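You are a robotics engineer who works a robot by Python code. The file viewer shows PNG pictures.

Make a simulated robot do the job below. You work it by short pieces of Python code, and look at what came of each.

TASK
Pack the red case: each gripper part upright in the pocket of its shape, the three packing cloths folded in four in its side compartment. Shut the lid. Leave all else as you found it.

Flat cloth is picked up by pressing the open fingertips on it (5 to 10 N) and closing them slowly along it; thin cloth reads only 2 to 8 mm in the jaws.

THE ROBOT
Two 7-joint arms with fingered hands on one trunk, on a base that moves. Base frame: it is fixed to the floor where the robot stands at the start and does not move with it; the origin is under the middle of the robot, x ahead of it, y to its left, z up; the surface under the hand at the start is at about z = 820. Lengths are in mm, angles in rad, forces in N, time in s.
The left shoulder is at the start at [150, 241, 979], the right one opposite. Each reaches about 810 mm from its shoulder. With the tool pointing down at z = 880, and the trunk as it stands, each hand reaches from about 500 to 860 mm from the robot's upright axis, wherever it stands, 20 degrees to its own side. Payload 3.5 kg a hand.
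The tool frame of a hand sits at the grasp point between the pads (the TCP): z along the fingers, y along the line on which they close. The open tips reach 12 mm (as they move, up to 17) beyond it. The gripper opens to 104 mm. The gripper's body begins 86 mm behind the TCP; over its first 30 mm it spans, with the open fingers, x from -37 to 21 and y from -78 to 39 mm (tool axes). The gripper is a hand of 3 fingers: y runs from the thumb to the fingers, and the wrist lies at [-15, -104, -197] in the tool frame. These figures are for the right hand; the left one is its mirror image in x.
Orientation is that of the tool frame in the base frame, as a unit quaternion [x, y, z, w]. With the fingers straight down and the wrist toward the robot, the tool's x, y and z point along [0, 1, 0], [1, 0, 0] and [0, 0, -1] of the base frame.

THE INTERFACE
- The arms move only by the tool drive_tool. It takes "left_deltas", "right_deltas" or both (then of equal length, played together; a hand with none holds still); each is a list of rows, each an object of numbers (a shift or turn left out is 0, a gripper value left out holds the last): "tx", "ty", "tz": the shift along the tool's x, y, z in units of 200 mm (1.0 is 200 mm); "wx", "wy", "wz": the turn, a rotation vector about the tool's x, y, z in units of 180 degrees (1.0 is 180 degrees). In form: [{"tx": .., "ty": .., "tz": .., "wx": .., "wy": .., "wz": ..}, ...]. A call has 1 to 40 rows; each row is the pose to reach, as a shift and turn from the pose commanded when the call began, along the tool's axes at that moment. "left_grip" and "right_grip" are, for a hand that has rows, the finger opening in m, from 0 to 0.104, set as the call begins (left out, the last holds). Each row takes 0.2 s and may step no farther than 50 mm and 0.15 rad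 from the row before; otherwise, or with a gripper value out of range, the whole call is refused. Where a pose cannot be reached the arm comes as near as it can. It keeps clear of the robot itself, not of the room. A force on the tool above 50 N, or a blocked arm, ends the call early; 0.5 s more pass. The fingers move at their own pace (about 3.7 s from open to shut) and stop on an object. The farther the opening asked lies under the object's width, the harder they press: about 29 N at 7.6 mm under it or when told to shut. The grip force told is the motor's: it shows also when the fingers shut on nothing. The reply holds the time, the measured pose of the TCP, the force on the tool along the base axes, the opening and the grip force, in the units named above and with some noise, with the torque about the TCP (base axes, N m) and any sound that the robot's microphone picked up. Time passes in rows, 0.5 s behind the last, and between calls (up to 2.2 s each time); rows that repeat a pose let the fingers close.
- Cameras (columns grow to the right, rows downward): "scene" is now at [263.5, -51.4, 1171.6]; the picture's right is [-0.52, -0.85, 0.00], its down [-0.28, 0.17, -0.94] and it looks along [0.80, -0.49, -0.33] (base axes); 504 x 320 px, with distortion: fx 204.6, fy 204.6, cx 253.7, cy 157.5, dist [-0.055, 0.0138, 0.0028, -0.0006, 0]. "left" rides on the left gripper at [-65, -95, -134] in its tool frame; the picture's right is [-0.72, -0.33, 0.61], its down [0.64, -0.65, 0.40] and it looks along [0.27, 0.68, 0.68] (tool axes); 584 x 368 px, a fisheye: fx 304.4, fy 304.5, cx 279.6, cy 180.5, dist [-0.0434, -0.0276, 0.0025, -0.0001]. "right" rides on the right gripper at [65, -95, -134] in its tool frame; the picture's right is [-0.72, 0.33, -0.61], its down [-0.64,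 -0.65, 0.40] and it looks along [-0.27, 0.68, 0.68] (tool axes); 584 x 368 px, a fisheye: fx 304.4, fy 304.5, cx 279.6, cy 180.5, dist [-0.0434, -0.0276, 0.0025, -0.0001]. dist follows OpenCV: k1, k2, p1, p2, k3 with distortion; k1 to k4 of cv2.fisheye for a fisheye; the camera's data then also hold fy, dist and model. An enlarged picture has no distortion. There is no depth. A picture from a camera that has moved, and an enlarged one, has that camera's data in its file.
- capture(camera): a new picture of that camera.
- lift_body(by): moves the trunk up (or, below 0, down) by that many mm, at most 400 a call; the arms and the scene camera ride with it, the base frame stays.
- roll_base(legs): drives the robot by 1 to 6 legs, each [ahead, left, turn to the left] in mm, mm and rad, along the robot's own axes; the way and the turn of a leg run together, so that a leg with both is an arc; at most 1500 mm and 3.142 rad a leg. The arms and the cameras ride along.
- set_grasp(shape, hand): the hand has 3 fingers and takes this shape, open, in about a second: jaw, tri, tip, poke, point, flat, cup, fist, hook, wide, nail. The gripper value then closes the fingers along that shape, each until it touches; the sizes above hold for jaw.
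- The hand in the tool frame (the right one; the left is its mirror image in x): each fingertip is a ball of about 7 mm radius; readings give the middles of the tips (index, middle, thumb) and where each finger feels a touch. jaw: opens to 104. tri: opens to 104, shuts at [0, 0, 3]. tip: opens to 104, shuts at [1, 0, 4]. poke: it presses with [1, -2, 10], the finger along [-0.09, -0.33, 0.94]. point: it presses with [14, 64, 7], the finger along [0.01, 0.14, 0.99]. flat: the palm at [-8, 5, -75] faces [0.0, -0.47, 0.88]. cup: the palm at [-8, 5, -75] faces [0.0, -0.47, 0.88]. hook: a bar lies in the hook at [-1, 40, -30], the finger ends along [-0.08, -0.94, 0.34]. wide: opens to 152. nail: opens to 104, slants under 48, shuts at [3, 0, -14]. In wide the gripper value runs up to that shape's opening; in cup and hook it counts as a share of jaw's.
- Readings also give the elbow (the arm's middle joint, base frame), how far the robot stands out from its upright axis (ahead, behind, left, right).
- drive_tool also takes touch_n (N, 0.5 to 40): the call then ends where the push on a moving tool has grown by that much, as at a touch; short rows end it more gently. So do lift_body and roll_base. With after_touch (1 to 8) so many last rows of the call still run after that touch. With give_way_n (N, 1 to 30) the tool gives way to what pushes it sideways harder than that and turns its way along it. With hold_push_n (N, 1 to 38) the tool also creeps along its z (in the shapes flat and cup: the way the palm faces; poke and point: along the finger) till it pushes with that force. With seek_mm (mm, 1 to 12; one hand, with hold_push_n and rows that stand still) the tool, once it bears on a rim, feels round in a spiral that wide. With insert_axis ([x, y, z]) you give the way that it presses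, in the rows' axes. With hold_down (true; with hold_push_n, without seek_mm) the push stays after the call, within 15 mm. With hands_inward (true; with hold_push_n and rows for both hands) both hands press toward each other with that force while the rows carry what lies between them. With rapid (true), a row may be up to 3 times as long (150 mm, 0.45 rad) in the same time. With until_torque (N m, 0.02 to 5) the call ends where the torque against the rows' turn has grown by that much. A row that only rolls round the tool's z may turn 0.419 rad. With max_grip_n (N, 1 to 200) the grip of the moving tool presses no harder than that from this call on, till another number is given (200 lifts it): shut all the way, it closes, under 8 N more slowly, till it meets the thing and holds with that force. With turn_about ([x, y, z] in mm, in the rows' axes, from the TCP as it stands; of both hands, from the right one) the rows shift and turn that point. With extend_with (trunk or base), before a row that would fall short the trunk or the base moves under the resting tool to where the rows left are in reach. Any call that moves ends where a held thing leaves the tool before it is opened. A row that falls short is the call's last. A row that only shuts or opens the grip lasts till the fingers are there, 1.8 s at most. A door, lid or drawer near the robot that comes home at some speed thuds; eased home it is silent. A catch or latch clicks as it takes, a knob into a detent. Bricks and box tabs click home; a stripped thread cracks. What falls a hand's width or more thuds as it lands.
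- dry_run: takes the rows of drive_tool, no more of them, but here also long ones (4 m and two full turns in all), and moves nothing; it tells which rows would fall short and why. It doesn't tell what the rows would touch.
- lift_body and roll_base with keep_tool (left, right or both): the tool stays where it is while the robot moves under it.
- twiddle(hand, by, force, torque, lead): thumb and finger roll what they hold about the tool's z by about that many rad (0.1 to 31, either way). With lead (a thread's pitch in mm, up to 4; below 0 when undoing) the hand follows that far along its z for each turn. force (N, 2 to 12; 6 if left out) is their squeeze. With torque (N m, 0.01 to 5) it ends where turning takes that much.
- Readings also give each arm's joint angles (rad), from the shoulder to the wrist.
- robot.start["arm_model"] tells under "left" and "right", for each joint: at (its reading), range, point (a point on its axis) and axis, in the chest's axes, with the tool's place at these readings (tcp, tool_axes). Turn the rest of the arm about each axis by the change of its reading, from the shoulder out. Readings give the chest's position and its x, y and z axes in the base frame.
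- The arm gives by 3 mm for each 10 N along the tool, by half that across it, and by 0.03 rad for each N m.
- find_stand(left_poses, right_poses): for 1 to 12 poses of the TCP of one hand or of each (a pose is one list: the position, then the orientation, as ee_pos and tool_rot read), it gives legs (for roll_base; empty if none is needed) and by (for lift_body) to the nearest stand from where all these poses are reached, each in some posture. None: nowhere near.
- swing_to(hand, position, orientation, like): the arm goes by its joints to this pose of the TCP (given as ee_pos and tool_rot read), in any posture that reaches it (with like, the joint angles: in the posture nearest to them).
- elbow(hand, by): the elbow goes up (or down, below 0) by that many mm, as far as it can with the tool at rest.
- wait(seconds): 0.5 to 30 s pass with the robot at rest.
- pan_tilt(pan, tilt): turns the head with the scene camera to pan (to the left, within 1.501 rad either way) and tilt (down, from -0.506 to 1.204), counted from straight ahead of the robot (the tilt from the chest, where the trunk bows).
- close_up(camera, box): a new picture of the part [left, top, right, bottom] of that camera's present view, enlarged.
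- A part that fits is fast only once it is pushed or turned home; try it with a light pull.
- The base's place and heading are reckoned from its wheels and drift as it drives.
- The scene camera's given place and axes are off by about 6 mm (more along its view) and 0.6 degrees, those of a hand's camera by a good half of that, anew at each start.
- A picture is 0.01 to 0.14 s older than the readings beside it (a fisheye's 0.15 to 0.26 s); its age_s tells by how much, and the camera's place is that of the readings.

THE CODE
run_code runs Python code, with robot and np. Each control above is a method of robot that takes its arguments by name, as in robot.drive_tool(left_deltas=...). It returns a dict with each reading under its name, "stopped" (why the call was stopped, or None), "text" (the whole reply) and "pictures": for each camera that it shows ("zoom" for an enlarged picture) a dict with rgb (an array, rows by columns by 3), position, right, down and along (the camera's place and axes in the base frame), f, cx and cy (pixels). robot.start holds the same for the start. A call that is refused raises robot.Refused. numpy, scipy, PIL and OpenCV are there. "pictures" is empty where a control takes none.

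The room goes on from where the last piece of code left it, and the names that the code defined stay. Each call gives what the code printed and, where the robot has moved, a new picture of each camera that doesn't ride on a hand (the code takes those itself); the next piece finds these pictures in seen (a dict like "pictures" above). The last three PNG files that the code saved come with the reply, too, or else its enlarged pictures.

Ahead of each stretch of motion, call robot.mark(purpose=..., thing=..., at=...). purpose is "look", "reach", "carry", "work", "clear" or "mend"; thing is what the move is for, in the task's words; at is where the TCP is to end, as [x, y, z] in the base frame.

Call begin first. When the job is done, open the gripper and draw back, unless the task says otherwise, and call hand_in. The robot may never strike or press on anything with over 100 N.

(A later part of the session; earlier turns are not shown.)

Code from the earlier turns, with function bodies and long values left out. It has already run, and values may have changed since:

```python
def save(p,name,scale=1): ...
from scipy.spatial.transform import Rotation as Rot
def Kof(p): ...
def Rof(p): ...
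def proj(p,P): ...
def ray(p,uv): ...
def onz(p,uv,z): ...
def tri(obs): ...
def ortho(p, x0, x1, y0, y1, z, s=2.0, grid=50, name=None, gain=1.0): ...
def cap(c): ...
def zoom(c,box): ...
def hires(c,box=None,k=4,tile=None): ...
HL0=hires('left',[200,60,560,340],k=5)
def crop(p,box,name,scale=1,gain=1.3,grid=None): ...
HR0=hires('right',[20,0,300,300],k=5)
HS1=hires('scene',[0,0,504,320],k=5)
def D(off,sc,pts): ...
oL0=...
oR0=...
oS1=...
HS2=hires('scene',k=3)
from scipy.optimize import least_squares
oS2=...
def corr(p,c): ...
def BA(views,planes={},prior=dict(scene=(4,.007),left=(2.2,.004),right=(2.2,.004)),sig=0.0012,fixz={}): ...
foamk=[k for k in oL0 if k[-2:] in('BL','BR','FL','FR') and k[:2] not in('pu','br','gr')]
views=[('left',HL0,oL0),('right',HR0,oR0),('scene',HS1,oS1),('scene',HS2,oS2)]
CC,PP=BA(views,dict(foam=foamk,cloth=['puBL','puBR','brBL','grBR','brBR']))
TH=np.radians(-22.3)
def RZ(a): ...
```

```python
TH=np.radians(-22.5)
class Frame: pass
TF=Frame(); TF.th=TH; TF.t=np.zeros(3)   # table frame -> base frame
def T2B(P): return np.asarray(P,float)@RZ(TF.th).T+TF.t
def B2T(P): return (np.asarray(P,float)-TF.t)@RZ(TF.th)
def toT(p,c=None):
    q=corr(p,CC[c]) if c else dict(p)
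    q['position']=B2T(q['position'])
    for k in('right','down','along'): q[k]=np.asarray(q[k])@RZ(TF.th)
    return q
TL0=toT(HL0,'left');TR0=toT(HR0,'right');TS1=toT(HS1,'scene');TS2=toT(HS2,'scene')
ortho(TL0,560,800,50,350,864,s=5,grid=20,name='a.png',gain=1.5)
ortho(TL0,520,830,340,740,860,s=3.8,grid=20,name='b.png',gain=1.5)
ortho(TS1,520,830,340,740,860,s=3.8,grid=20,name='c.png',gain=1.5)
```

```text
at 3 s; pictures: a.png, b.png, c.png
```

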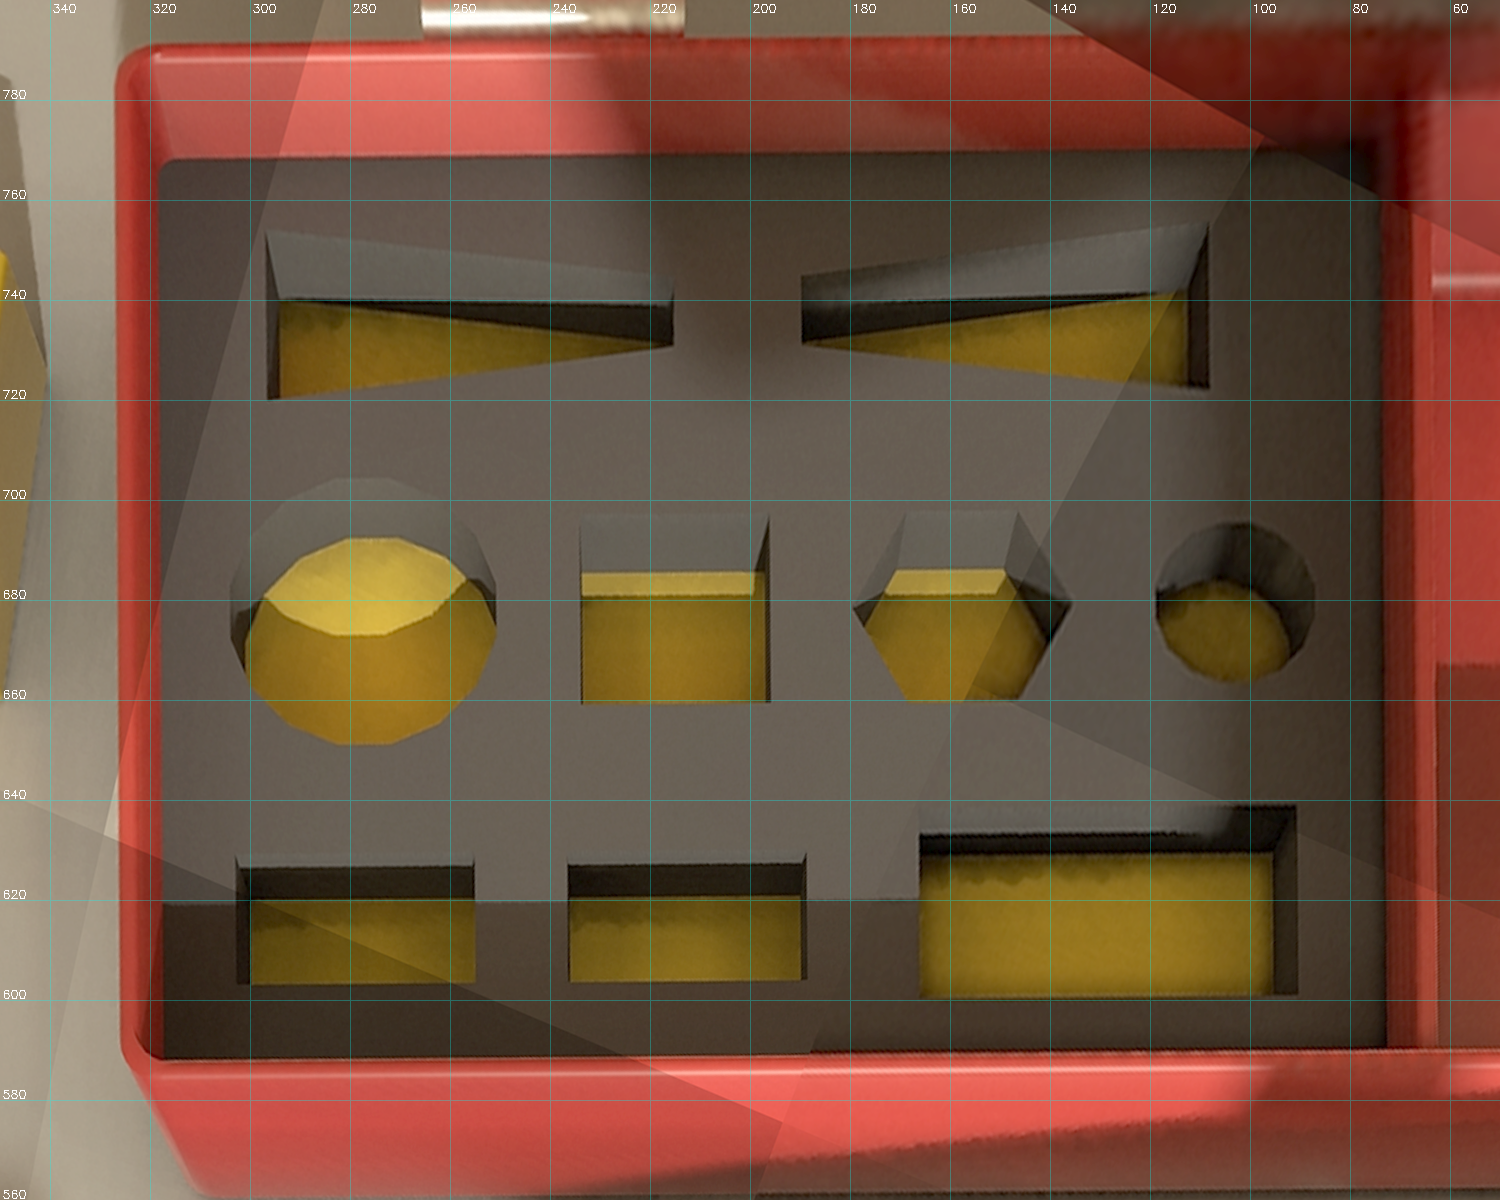

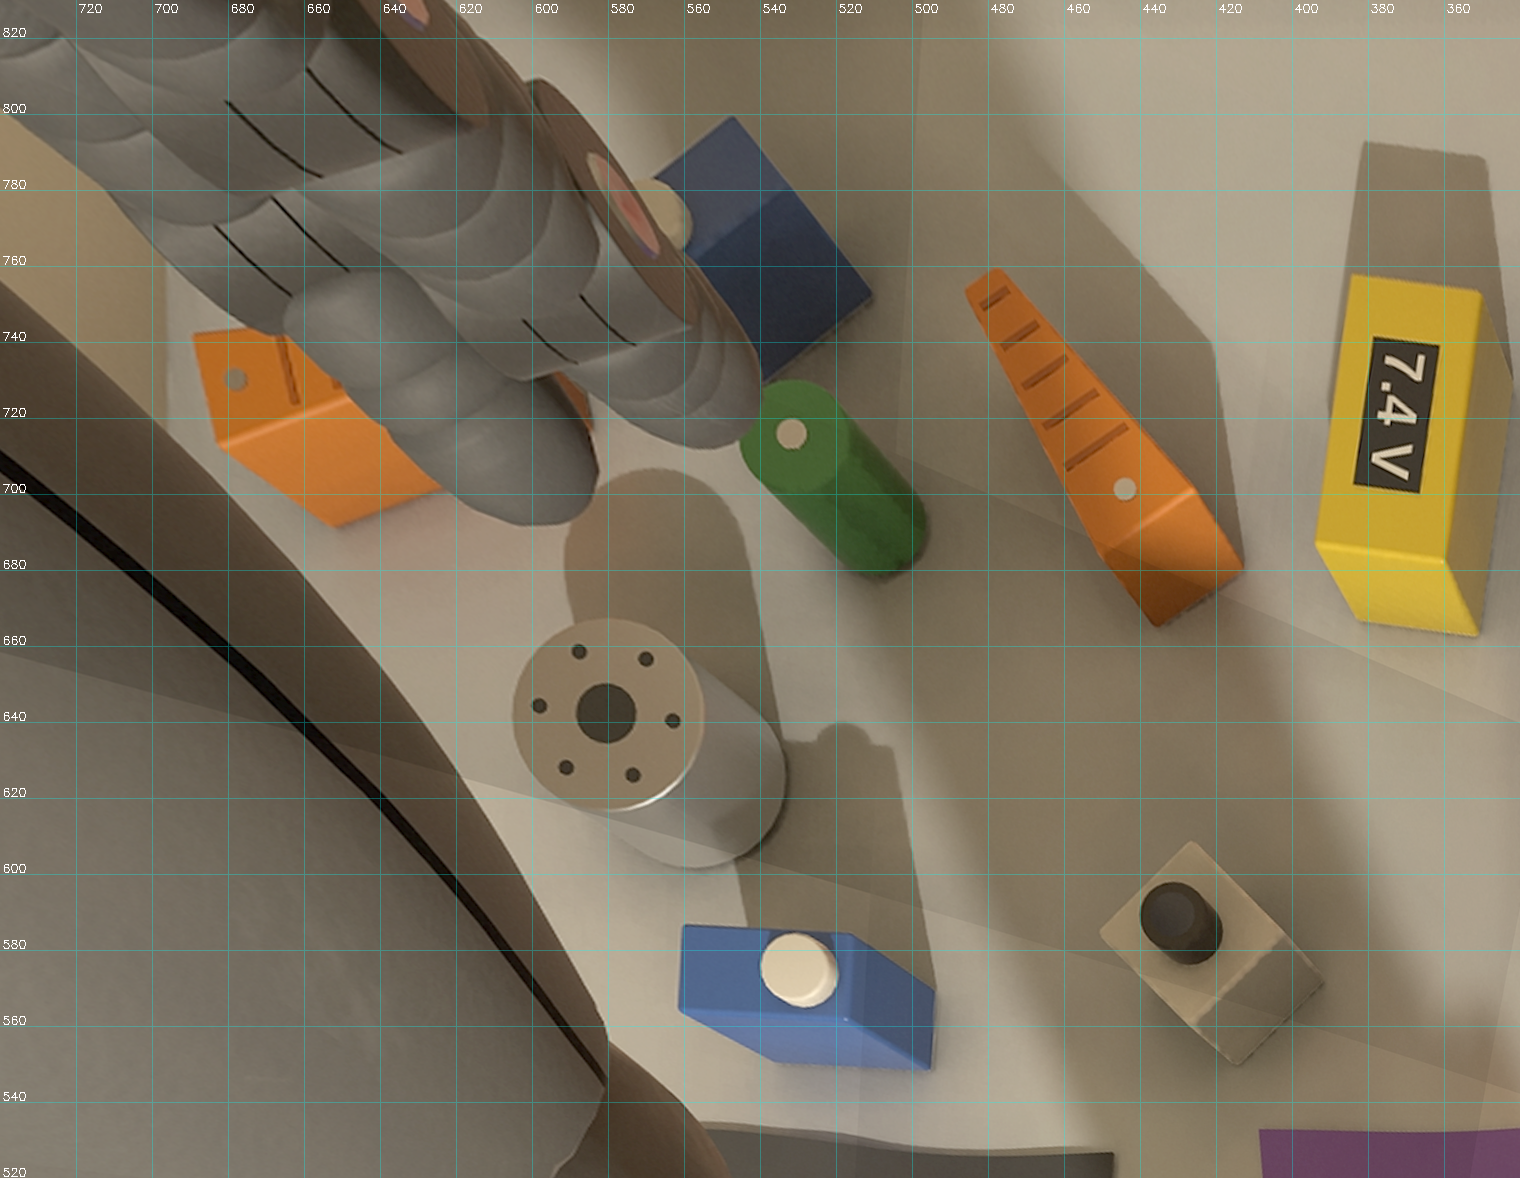

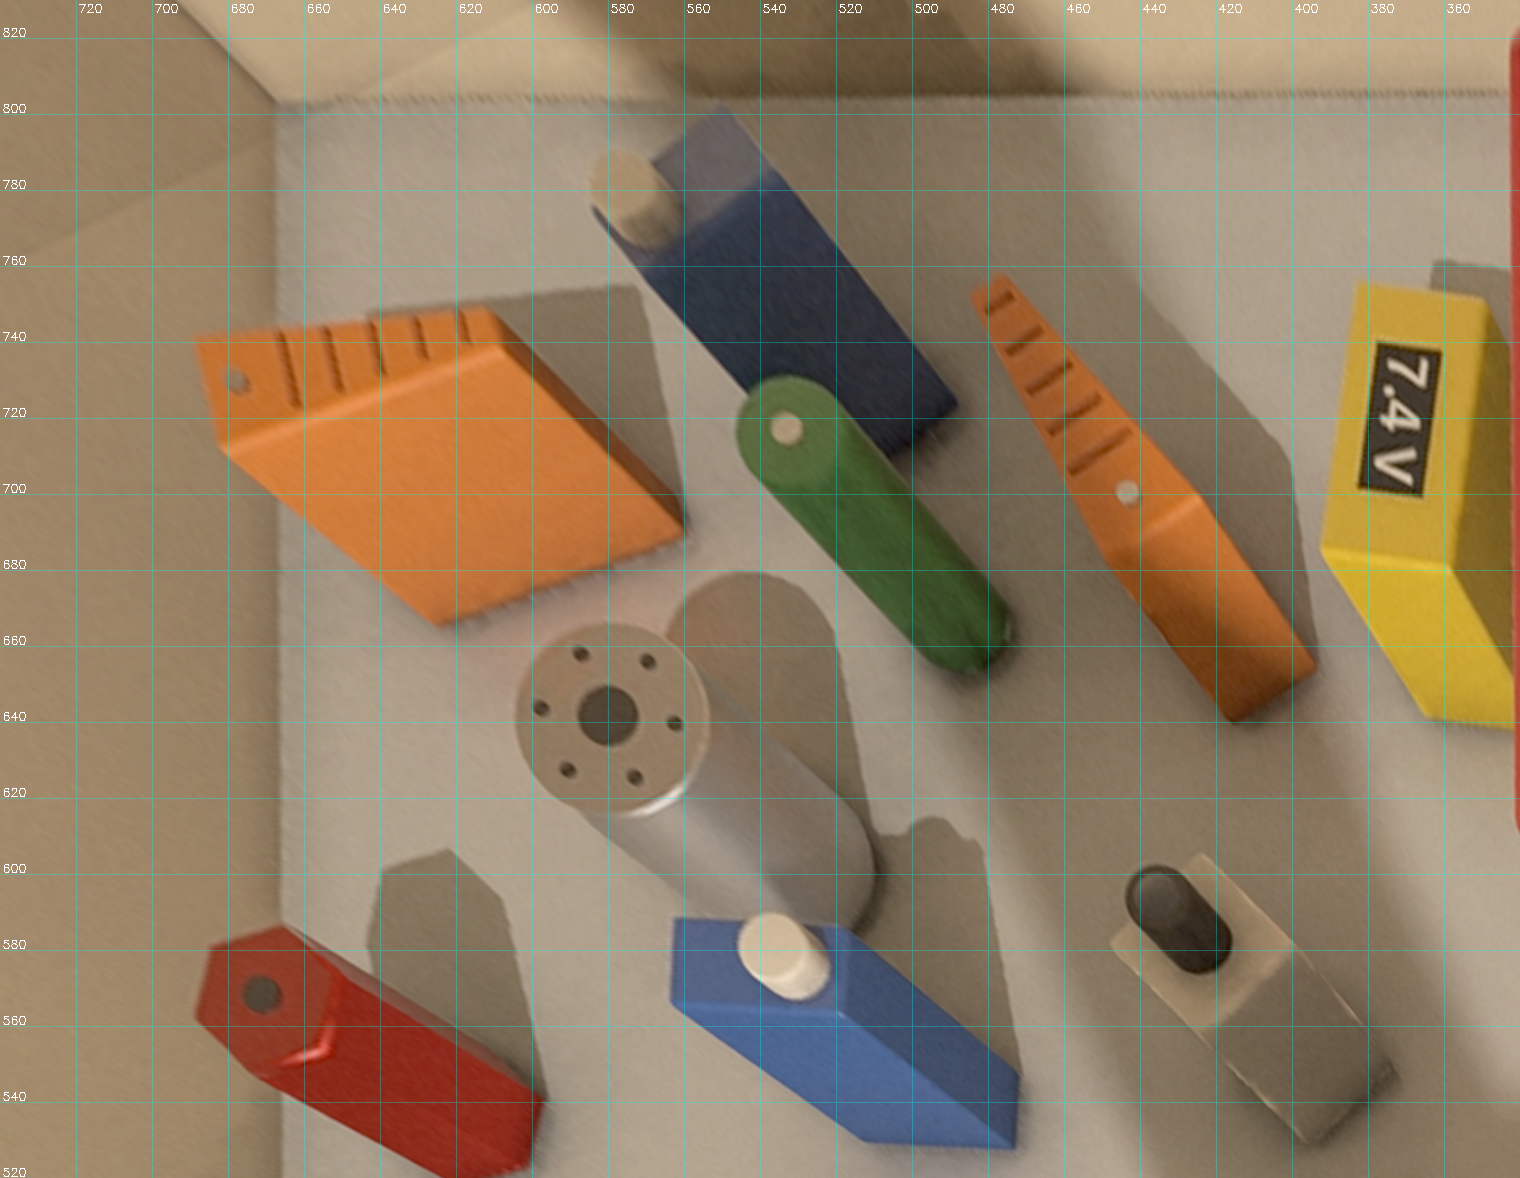

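```python
AM=robot.start['arm_model']
def fk(hand,q):
    m=AM[hand]; R=np.eye(3); t=np.zeros(3); pts=[]; axs=[]
    for i in range(7):
        p=np.array(m['point'][i]); a=np.array(m['axis'][i]); a=a/np.linalg.norm(a)
        pts.append(R@p+t); axs.append(R@a)
        Ri=Rot.from_rotvec(a*(q[i]-m['at'][i])).as_matrix()
        t=t+R@(p-Ri@p); R=R@Ri
    Rt=np.array(m['tool_axes']).T; u,s,vt=np.linalg.svd(Rt); Rt=u@vt
    return R@np.array(m['tcp'])+t, R@Rt, np.array(pts), np.array(axs)
def Rtool(psi,lean=0,roll=0):
    # psi: heading of tool y (deg); lean>0: hand leans back toward the thumb side; roll>0: wrist leans to tool +x
    R0=np.array([[0,1,0],[1,0,0],[0,0,-1.]]).T
    return RZ(np.radians(psi))@Rot.from_euler('y',-np.radians(lean)).as_matrix()@Rot.from_euler('x',-np.radians(roll)).as_matrix()@R0
def chestT(X0,Y0,hd,cpos=(131.6,0,985.9),bow=0.3742):
    Rb=RZ(np.radians(hd)); return Rb@np.array(cpos)+[X0,Y0,0], Rb@Rot.from_euler('y',bow).as_matrix()
def ik(hand,P,R,ch,q0=None,w=0.02,elb=None):
    c,Rc=ch; m=AM[hand]; rg=np.array(m['range']); q0=np.array(m['at'] if q0 is None else q0)
    def res(q):
        p,Rt,pts,_=fk(hand,q)
        r=[(Rc@p+c-P),200*Rot.from_matrix(Rc@Rt@R.T).as_rotvec(),w*(q-q0)]
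        if elb is not None: r.append(0.003*(Rc@pts[3]+c-elb))
        return np.concatenate(r)
    s=least_squares(res,np.clip(q0,rg[:,0]+.03,rg[:,1]-.03),bounds=(rg[:,0]+.02,rg[:,1]-.02))
    p,Rt,pts,_=fk(hand,s.x)
    return s.x,np.linalg.norm(s.fun[:6]),pts@Rc.T+c
picks=dict(wB=((733,655,853),12),wA=((718,455,853),-56),dark=((778,560,856),30),green=((716,532,853),0),flange=((642,581,853),0),hex=((568,670,853),18),blue=((573,537,856),-2),cube=((582,427,853),-45),bat=((720,373,853),-97),bat2=((720,373,853),-7),
 w1=((737,262,872),0),w2=((738,143,872),0),small=((679,103,872),0),pbat=((620,128,872),0),pbat2=((620,128,872),-90),s1=((616,279,872),0))
for st in [(0,150,0),(0,220,0),(0,220,-10)]:
    print(st); ch=chestT(*st)
    for k,(P,psi) in picks.items():
        q,e,pts=ik('left',np.array(P),Rtool(psi),ch)
        print('  ',k,round(e,1),q.round(2),'elbow',pts[3].round(0),'wrist',pts[5].round(0))
```

```text
(0, 150, 0)
   wB 0.0 [ 2.11  0.92 -1.6   0.9   1.46 -1.08  0.21] elbow [ 353.  614. 1011.] wrist [ 628.  648. 1050.]
   wA 0.0 [ 1.94  0.69 -1.24  0.87  1.82 -1.37 -0.82] elbow [400. 562. 987.] wrist [ 672.  550. 1050.]
   dark 0.0 [ 2.15  0.65 -1.72  0.87  1.26 -1.18  0.8 ] elbow [ 403.  551. 1026.] wrist [ 680.  521. 1053.]
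   green 0.0 [ 2.14  0.96 -1.63  1.33  1.41 -1.09  0.42] elbow [ 344.  621. 1014.] wrist [ 612.  547. 1050.]
   flange 0.0 [ 2.22  1.25 -1.68  1.61  1.42 -1.11  0.4 ] elbow [ 270.  667. 1009.] wrist [ 538.  596. 1050.]
   hex 0.0 [ 2.33  1.52 -1.74  1.76  1.29 -1.23  0.58] elbow [193. 690. 991.] wrist [ 464.  652. 1050.]
   blue 0.0 [ 2.3   1.4  -1.71  1.98  1.36 -1.19  0.59] elbow [ 225.  683. 1002.] wrist [ 469.  556. 1053.]
   cube 0.0 [ 2.11  1.19 -1.53  1.85  1.76 -1.09 -0.13] elbow [ 287.  660. 1002.] wrist [ 519.  512. 1050.]
   bat 16.9 [ 2.08  0.24 -1.66  0.2   2.3  -1.7  -1.64] elbow [ 448.  433. 1016.] wrist [ 723.  473. 1050.]
   bat2 0.0 [ 2.14  0.71 -1.63  1.44  1.31 -1.13  0.69] elbow [ 393.  565. 1024.] wrist [ 618.  401. 1050.]
   w1 0.0 [ 2.18  0.37 -1.66  1.25  1.27 -1.24  0.95] elbow [ 434.  473. 1044.] wrist [ 633.  277. 1069.]
   w2 0.0 [ 2.18  0.   -1.68  0.93  1.29 -1.25  1.  ] elbow [ 444.  363. 1047.] wrist [ 634.  158. 1069.]
   small 0.0 [ 2.22  0.01 -1.68  1.19  1.26 -1.34  1.24] elbow [ 441.  364. 1058.] wrist [ 575.  118. 1069.]
   pbat 0.0 [ 2.25  0.17 -1.65  1.57  1.23 -1.44  1.44] elbow [ 439.  412. 1068.] wrist [ 516.  143. 1069.]
   pbat2 0.0 [ 1.94  0.21 -1.22  1.15  1.8  -1.36 -0.63] elbow [451. 427. 987.] wrist [ 635.  232. 1069.]
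   s1 0.0 [ 2.24  0.65 -1.63  1.9   1.21 -1.41  1.29] elbow [ 398.  549. 1052.] wrist [ 512.  294. 1069.]
(0, 220, 0)
   wB 0.0 [ 2.14  0.92 -1.66  1.15  1.36 -1.1   0.49] elbow [ 352.  683. 1016.] wrist [ 628.  648. 1050.]
   wA 0.0 [ 1.94  0.64 -1.27  1.02  1.78 -1.29 -0.62] elbow [409. 619. 986.] wrist [ 672.  550. 1050.]
   dark 0.0 [ 2.16  0.58 -1.74  0.98  1.22 -1.25  0.99] elbow [ 413.  602. 1031.] wrist [ 680.  521. 1053.]
   green 0.0 [ 2.15  0.87 -1.65  1.44  1.33 -1.13  0.64] elbow [ 363.  672. 1021.] wrist [ 612.  547. 1050.]
   flange 0.0 [ 2.22  1.16 -1.68  1.75  1.33 -1.15  0.65] elbow [ 292.  726. 1015.] wrist [ 538.  596. 1050.]
   hex 0.0 [ 2.32  1.46 -1.74  1.95  1.22 -1.3   0.83] elbow [210. 757. 997.] wrist [ 464.  652. 1050.]
   blue 0.0 [ 2.28  1.27 -1.69  2.09  1.29 -1.25  0.84] elbow [ 262.  740. 1014.] wrist [ 469.  556. 1053.]
   cube 0.0 [ 2.1   1.05 -1.52  1.93  1.64 -1.07  0.12] elbow [ 324.  707. 1007.] wrist [ 519.  512. 1050.]
   bat 12.9 [ 2.08  0.12 -1.7   0.2   2.35 -1.64 -1.55] elbow [ 451.  468. 1016.] wrist [ 729.  475. 1050.]
   bat2 0.0 [ 2.14  0.55 -1.64  1.42  1.27 -1.16  0.83] elbow [ 417.  594. 1030.] wrist [ 618.  401. 1050.]
   w1 0.0 [ 2.18  0.17 -1.67  1.11  1.27 -1.25  1.  ] elbow [ 444.  483. 1047.] wrist [ 633.  277. 1069.]
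   w2 0.0 [ 2.16 -0.32 -1.69  0.48  1.35 -1.22  0.86] elbow [ 421.  337. 1035.] wrist [ 634.  158. 1069.]
   small 0.0 [ 2.22 -0.27 -1.7   0.84  1.31 -1.32  1.17] elbow [ 424.  354. 1052.] wrist [ 575.  118. 1069.]
   pbat 0.0 [ 2.26 -0.07 -1.67  1.33  1.27 -1.43  1.43] elbow [ 435.  411. 1069.] wrist [ 516.  143. 1069.]
   pbat2 0.0 [ 1.98 -0.01 -1.24  0.94  1.78 -1.33 -0.64] elbow [451. 431. 997.] wrist [ 635.  232. 1069.]
   s1 0.0 [ 2.24  0.43 -1.63  1.79  1.21 -1.44  1.39] elbow [ 424.  560. 1061.] wrist [ 512.  294. 1069.]
(0, 220, -10)
   wB 0.0 [ 2.23  1.25 -1.72  1.32  1.34 -1.13  0.49] elbow [ 353.  684. 1009.] wrist [ 628.  648. 1050.]
   wA 0.0 [ 1.96  1.01 -1.35  1.26  1.85 -1.25 -0.57] elbow [413. 635. 988.] wrist [ 672.  550. 1050.]
   dark 0.0 [ 2.22  0.94 -1.76  1.25  1.16 -1.31  1.05] elbow [ 420.  621. 1027.] wrist [ 680.  521. 1053.]
   green 0.0 [ 2.23  1.2  -1.71  1.61  1.31 -1.16  0.64] elbow [ 366.  675. 1013.] wrist [ 612.  547. 1050.]
   flange 0.0 [ 2.32  1.49 -1.74  1.87  1.32 -1.22  0.59] elbow [291. 716. 994.] wrist [ 538.  596. 1050.]
   hex 0.0 [ 2.41  1.78 -1.71  2.01  1.2  -1.4   0.7 ] elbow [212. 732. 959.] wrist [ 464.  652. 1050.]
   blue 0.0 [ 2.38  1.61 -1.72  2.2   1.3  -1.33  0.75] elbow [259. 726. 982.] wrist [ 469.  556. 1053.]
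   cube 0.0 [ 2.25  1.38 -1.66  2.07  1.67 -1.09  0.1 ] elbow [ 321.  703. 1002.] wrist [ 519.  512. 1050.]
   bat 0.0 [ 1.94  0.56 -1.16  0.7   1.89 -1.69 -1.3 ] elbow [479. 521. 989.] wrist [ 748.  475. 1050.]
   bat2 0.0 [ 2.18  0.89 -1.67  1.65  1.24 -1.21  0.89] elbow [ 431.  608. 1026.] wrist [ 618.  401. 1050.]
   w1 0.0 [ 2.21  0.52 -1.68  1.42  1.22 -1.32  1.13] elbow [ 475.  507. 1047.] wrist [ 633.  277. 1069.]
   w2 0.0 [ 2.2   0.14 -1.7   1.07  1.25 -1.32  1.16] elbow [ 481.  392. 1051.] wrist [ 634.  158. 1069.]
   small 0.0 [ 2.23  0.09 -1.69  1.25  1.24 -1.42  1.36] elbow [ 477.  380. 1061.] wrist [ 575.  118. 1069.]
   pbat 0.0 [ 2.26  0.23 -1.67  1.61  1.23 -1.52  1.56] elbow [ 479.  421. 1070.] wrist [ 516.  143. 1069.]
   pbat2 0.0 [ 1.95  0.36 -1.26  1.3   1.77 -1.29 -0.46] elbow [491. 458. 988.] wrist [ 635.  232. 1069.]
   s1 0.0 [ 2.27  0.73 -1.65  2.    1.21 -1.52  1.46] elbow [ 450.  567. 1054.] wrist [ 512.  294. 1069.]
at 3 s; pictures: none, as the robot has not moved
```

```python
def poseB(P,R): return list(map(float,T2B(P)))+list(map(float,Rot.from_matrix(RZ(TF.th)@R).as_quat()))
r=robot.find_stand(left_poses=[poseB(P,Rtool(psi)) for k,(P,psi) in picks.items() if k in('wB','wA','dark','hex','cube','bat','w1','w2','small','pbat','s1')])
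print(r['text'])
r=robot.find_stand(left_poses=[poseB((300,400,840),Rtool(0)),poseB((530,400,840),Rtool(0))],right_poses=[poseB((300,190,840),Rtool(0)),poseB((530,190,840),Rtool(0))])
print(r['text'])
ortho(TS1,150,900,-250,850,830,s=1.4,grid=50,name='a.png',gain=1.5)
crop(HS1,[0,600,1500,1600],'b.png',1,gain=1.8,grid=100)
```

```text
legs: [[225.0, 75.0, 0.0], [0.0, 0.0, -0.524]]
by: 200.0
legs: []
by: 100.0
at 3 s; pictures: scene, a.png, b.png
```

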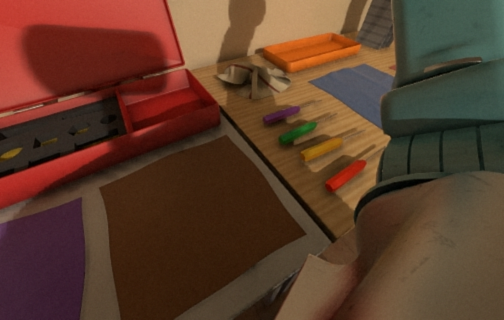

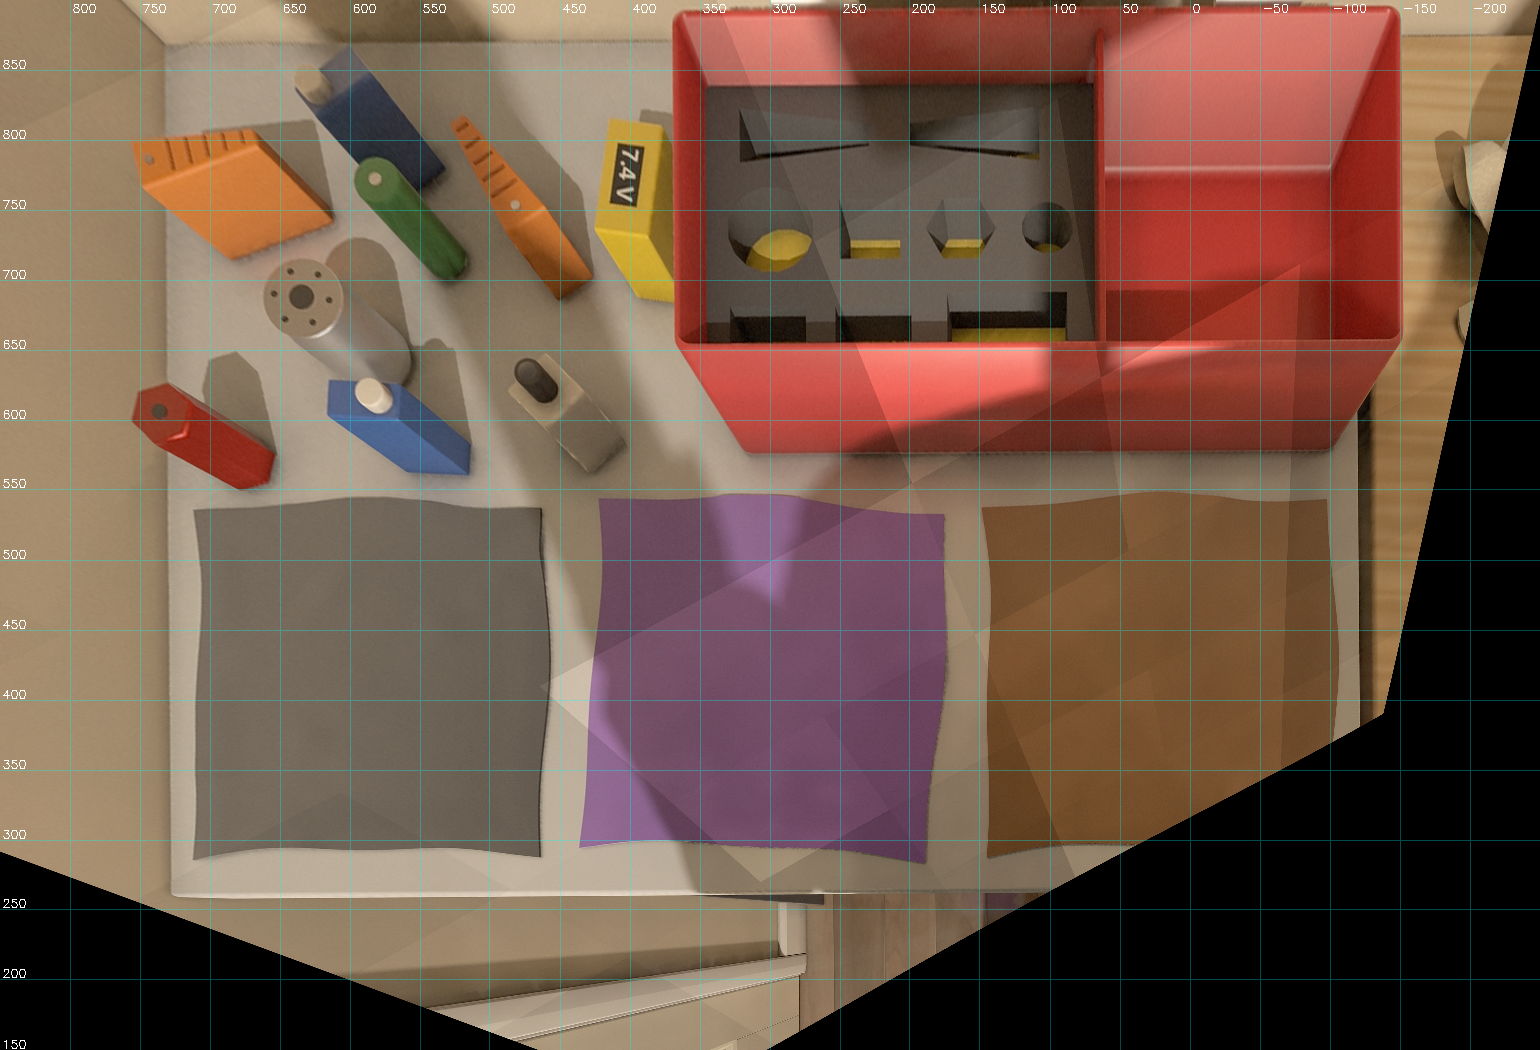

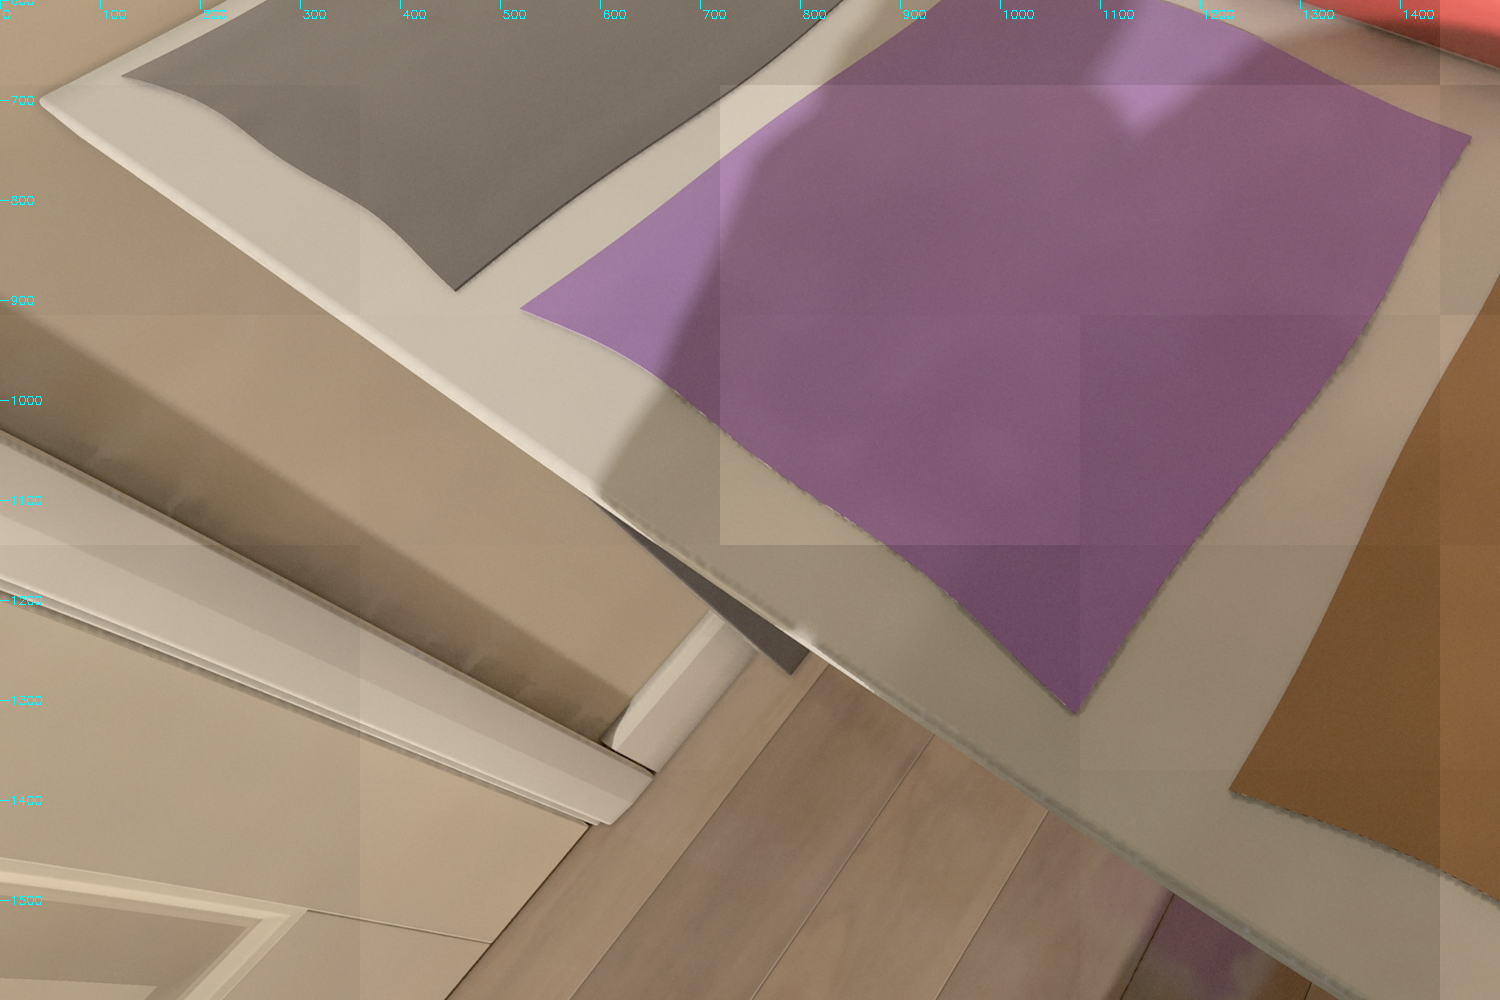

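```python
for n,uv in dict(base=(655,1372),frame=(612,1422),door=(590,1425),leg=(792,1273),skirt=(755,1252)).items(): print(n,onz(TS1,uv,0).round(0))
robot.mark(purpose='look',thing='wall beside the gripper parts',at=[538,124,1129])
r=robot.pan_tilt(pan=0.75,tilt=0.55)
HS3=hires('scene',k=3); TS3=toT(HS3,'scene')
crop(HS3,[0,0,1512,960],'a.png',1,grid=100,gain=1.5)
```

```text
base [[152. 749.   0.]]
frame [[101. 750.   0.]]
door [[ 88. 767.   0.]]
leg [[288. 699.   0.]]
skirt [[284. 749.   0.]]
at 5 s; pictures: scene, a.png
```

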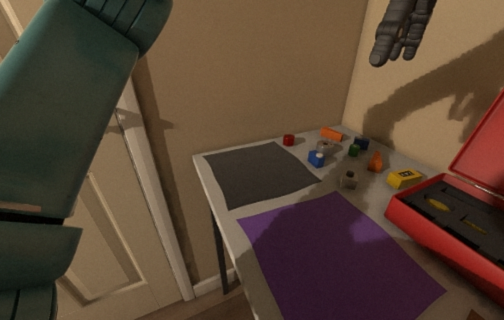

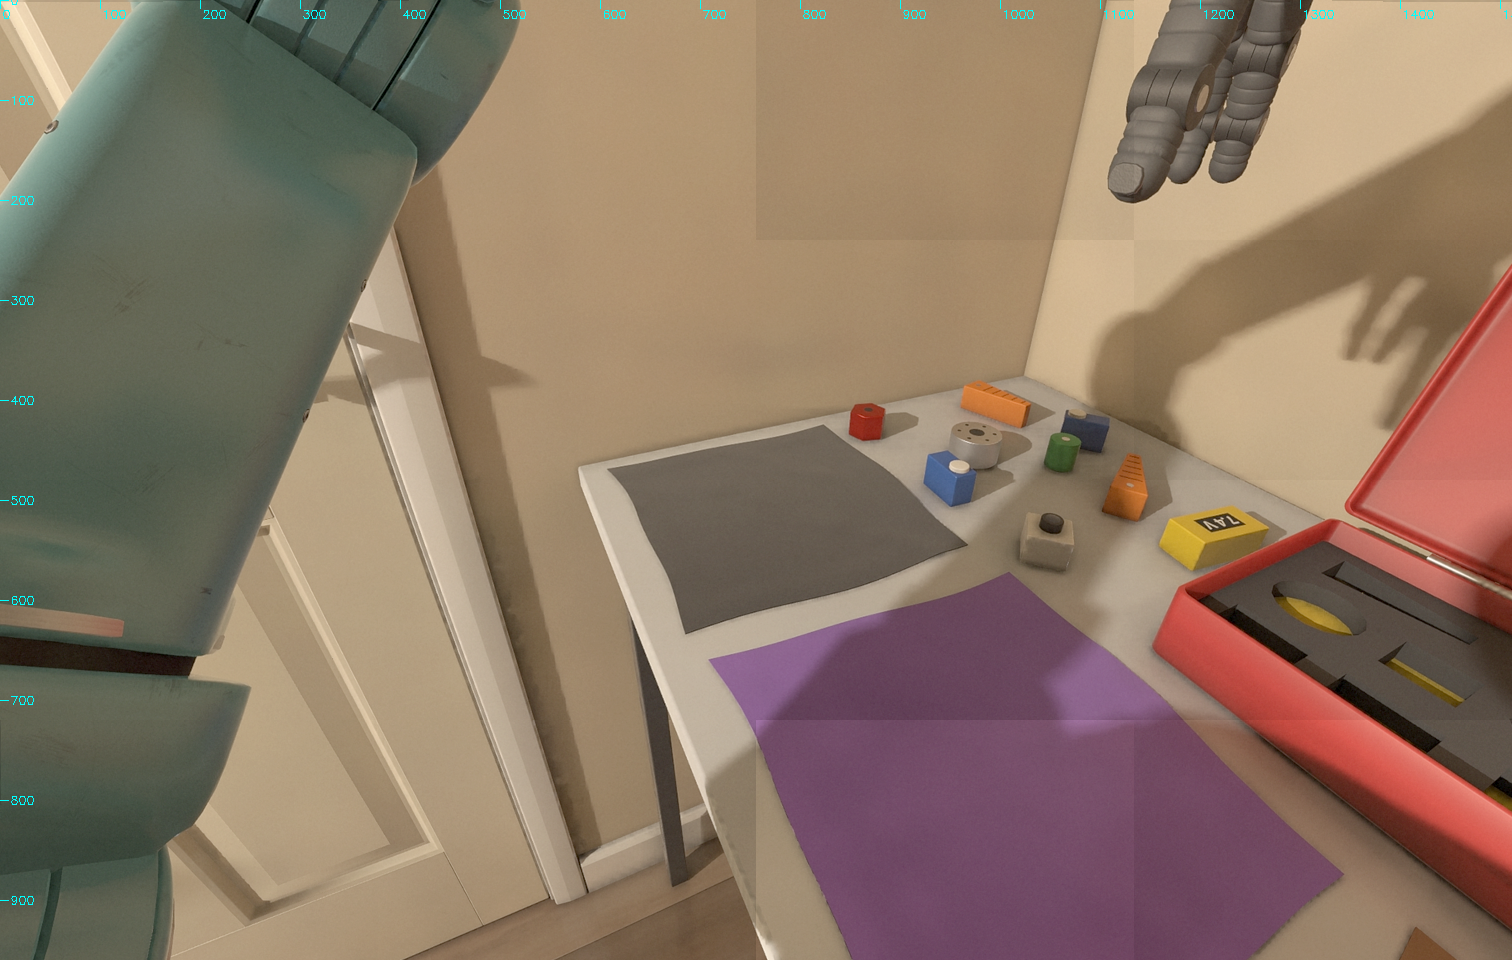

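```python
for st in [(20,130,-4),(25,100,-6),(25,70,-5),(30,100,0)]:
    print(st); ch=chestT(*st); sh=ch[1]@np.array([20,240.5,0])+ch[0]; print('  shoulder',sh.round(0))
    for k,(P,psi) in picks.items():
        if k in('bat2','w1','s1','pbat2','green','cube'): continue
        q,e,pts=ik('left',np.array(P),Rtool(psi),ch)
        print('  ',k,round(e,1),q.round(2),'elbow',pts[3].round(0),'d',np.linalg.norm(pts[5]-sh).round(0))
```

```text
(20, 130, -4)
  shoulder [187. 359. 979.]
   wB 0.0 [ 2.16  1.14 -1.64  1.04  1.47 -1.08  0.2 ] elbow [ 353.  611. 1009.] d 532.0
   wA 0.0 [ 1.94  0.95 -1.28  1.09  1.88 -1.36 -0.78] elbow [401. 573. 985.] d 527.0
   dark 0.0 [ 2.19  0.91 -1.74  1.1   1.22 -1.21  0.85] elbow [ 405.  564. 1024.] d 524.0
   flange 0.0 [ 2.3   1.45 -1.73  1.68  1.43 -1.14  0.33] elbow [268. 651. 996.] d 429.0
   hex 0.0 [ 2.4   1.71 -1.73  1.78  1.29 -1.29  0.46] elbow [197. 662. 968.] d 410.0
   blue 0.0 [ 2.38  1.63 -1.73  2.04  1.39 -1.25  0.48] elbow [220. 661. 979.] d 352.0
   bat 0.0 [ 1.98  0.48 -1.17  0.47  1.88 -1.8  -1.51] elbow [ 473.  456. 1000.] d 577.0
   w2 0.0 [ 2.2   0.27 -1.68  1.29  1.24 -1.32  1.15] elbow [ 479.  391. 1052.] d 499.0
   small 0.0 [ 2.24  0.23 -1.67  1.49  1.22 -1.42  1.37] elbow [ 477.  380. 1062.] d 466.0
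   pbat 0.0 [ 2.26  0.36 -1.64  1.81  1.22 -1.51  1.53] elbow [ 470.  419. 1068.] d 404.0
(25, 100, -6)
  shoulder [200. 323. 979.]
   wB 0.0 [ 2.16  1.2  -1.63  0.95  1.51 -1.09  0.07] elbow [ 360.  579. 1006.] d 542.0
   wA 0.0 [ 1.95  1.05 -1.29  1.06  1.92 -1.39 -0.85] elbow [400. 551. 987.] d 529.0
   dark 0.0 [ 2.2   1.01 -1.74  1.1   1.23 -1.19  0.77] elbow [ 403.  544. 1021.] d 525.0
   flange 0.0 [ 2.34  1.55 -1.74  1.63  1.47 -1.16  0.2 ] elbow [266. 619. 988.] d 440.0
   hex 0.0 [ 2.43  1.78 -1.71  1.69  1.31 -1.3   0.32] elbow [201. 626. 958.] d 428.0
   blue 0.0 [ 2.43  1.74 -1.73  1.99  1.42 -1.28  0.34] elbow [213. 626. 964.] d 364.0
   bat 0.0 [ 1.97  0.62 -1.17  0.56  1.89 -1.82 -1.52] elbow [474. 450. 996.] d 573.0
   w2 0.0 [ 2.21  0.43 -1.67  1.45  1.22 -1.34  1.17] elbow [ 485.  395. 1051.] d 473.0
   small 0.0 [ 2.24  0.39 -1.66  1.64  1.21 -1.44  1.39] elbow [ 485.  383. 1060.] d 437.0
   pbat 0.0 [ 2.26  0.52 -1.63  1.94  1.22 -1.53  1.54] elbow [ 474.  420. 1064.] d 375.0
(25, 70, -5)
  shoulder [196. 296. 979.]
   wB 0.0 [ 2.12  1.12 -1.56  0.74  1.56 -1.09 -0.1 ] elbow [ 373.  541. 1006.] d 562.0
   wA 0.0 [ 1.95  1.   -1.26  0.93  1.91 -1.44 -0.96] elbow [401. 519. 988.] d 545.0
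   dark 0.0 [ 2.18  0.98 -1.72  0.98  1.27 -1.16  0.66] elbow [ 402.  514. 1020.] d 539.0
   flange 0.0 [ 2.32  1.52 -1.73  1.52  1.52 -1.14  0.09] elbow [264. 591. 990.] d 460.0
   hex 0.0 [ 2.42  1.74 -1.72  1.57  1.35 -1.26  0.22] elbow [203. 599. 964.] d 451.0
   blue 0.0 [ 2.43  1.73 -1.74  1.9   1.45 -1.26  0.24] elbow [207. 599. 965.] d 384.0
   bat 1.2 [ 2.07  0.49 -1.49  0.2   2.1  -1.87 -1.76] elbow [ 482.  389. 1016.] d 583.0
   w2 0.0 [ 2.21  0.49 -1.67  1.48  1.22 -1.32  1.13] elbow [ 476.  388. 1049.] d 468.0
   small 0.0 [ 2.24  0.46 -1.65  1.69  1.21 -1.43  1.35] elbow [ 476.  380. 1057.] d 429.0
   pbat 0.0 [ 2.26  0.59 -1.63  1.98  1.22 -1.51  1.49] elbow [ 461.  418. 1060.] d 366.0
(30, 100, 0)
  shoulder [180. 340. 979.]
   wB 0.0 [ 2.11  1.03 -1.59  0.9   1.51 -1.08  0.09] elbow [ 359.  584. 1008.] d 548.0
   wA 0.0 [ 1.93  0.85 -1.24  0.97  1.87 -1.4  -0.86] elbow [400. 549. 985.] d 540.0
   dark 0.0 [ 2.17  0.82 -1.72  1.    1.26 -1.18  0.77] elbow [ 402.  541. 1024.] d 537.0
   flange 0.0 [ 2.25  1.37 -1.7   1.6   1.48 -1.11  0.25] elbow [ 264.  631. 1001.] d 445.0
   hex 0.0 [ 2.37  1.62 -1.74  1.69  1.34 -1.23  0.4 ] elbow [193. 643. 979.] d 428.0
   blue 0.0 [ 2.36  1.56 -1.73  1.97  1.43 -1.2   0.41] elbow [211. 642. 987.] d 368.0
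   bat 3.2 [ 2.08  0.33 -1.68  0.2   2.3  -1.8  -1.71] elbow [ 473.  410. 1016.] d 583.0
   w2 0.0 [ 2.2   0.24 -1.67  1.3   1.25 -1.3   1.12] elbow [ 471.  385. 1052.] d 497.0
   small 0.0 [ 2.23  0.22 -1.65  1.51  1.23 -1.4   1.34] elbow [ 469.  377. 1062.] d 462.0
   pbat 0.0 [ 2.26  0.35 -1.63  1.83  1.22 -1.49  1.5 ] elbow [ 460.  417. 1067.] d 400.0
at 5 s; pictures: none, as the robot has not moved
```

```python
def leg_to(X0,Y0,hd,cur):
    d=T2B([X0,Y0,0])[:2]-np.array(cur[:2]); th=np.radians(hd)+TF.th-cur[2]
    v=RZ(-cur[2]-th/2)[:2,:2]@d/np.sinc(th/2/np.pi)
    return [float(v[0]),float(v[1]),float(th)]
leg=leg_to(18,105,-5,r['robot x, y, heading']); print(leg)
robot.mark(purpose='reach',thing='gripper parts',at=[600,-27,1129])
r=robot.roll_base(legs=[leg])
print(r['text'])
```

```text
[34.29186353661026, 101.36463064065371, -0.48296554429844063]
time: 6.9
left_ee_pos: [590.2, -55.8, 1128.9]
left_tool_rot: [0.858, 0.514, 0.0, 0.0]
left_wrist_force: [0.0, -0.5, -0.3]
left_ft_torque: [0.05, -0.01, 0.0]
left_finger_gap: 103.7
left_finger_force: 0.0
left_shape: jaw
left_fingertips: [[-5.9, 57.6, 2.7], [10.5, 59.6, 4.1], [-0.2, -59.2, 1.3]]
left_joint angles: [2.705, 0.492, -1.386, 1.522, 1.663, -1.813, 1.049]
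left_elbow: [534.0, 241.0, 1175.0]
right_ee_pos: [334.8, -407.7, 1168.2]
right_tool_rot: [0.858, 0.514, 0.001, 0.0]
right_wrist_force: [-0.6, 0.9, 0.5]
right_ft_torque: [-0.12, -0.03, -0.06]
right_finger_gap: 103.7
right_finger_force: 0.1
right_shape: jaw
right_fingertips: [[6.3, 57.8, 2.2], [-11.3, 59.4, 4.3], [0.2, -59.1, 2.2]]
right_joint angles: [2.806, 0.906, -1.3, 1.552, -1.433, 2.009, -2.445]
right_elbow: [87.0, -449.0, 1141.0]
trunk travel left (down, up): [-80.0, 674.0]
robot x, y, heading: [58.3, 88.5, -0.49]
stands out: [610.0, 240.0, 430.0, 530.0]
chest position: [173.2, 27.0, 986.0]
chest axes: [[0.821, -0.4388, -0.3654], [0.4715, 0.8819, 0.0002], [0.3221, -0.1724, 0.9309]]
head pan, tilt: [0.749, 0.552]
at 7 s; pictures: scene
```

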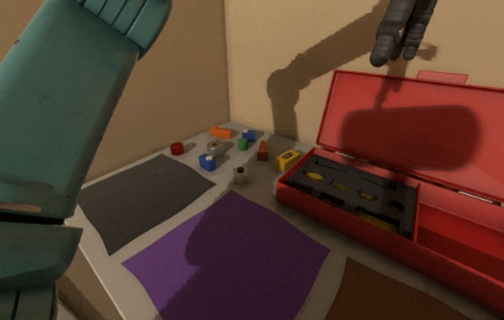

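```python
LAST=r
def boxof(p,P,m=8):
    uv=proj(p,T2B(np.array(P,float))); uv=uv[uv[:,0]>-1e3]
    return [uv[:,0].min()-m,uv[:,1].min()-m,uv[:,0].max()+m,uv[:,1].max()+m]
HS4=hires('scene',[160,110,440,260],k=6)
HL1=hires('left',[0,0,584,368],k=5)
R1=cap('right'); save(R1,'c.png',1.5)
crop(HL1,[0,0,2920,1840],'a.png',0.5,grid=200)
ortho(toT(HS4,'scene'),540,820,50,720,864,s=2.3,grid=20,name='b.png',gain=1.5)
```

```text
at 7 s; pictures: c.png, a.png, b.png
```

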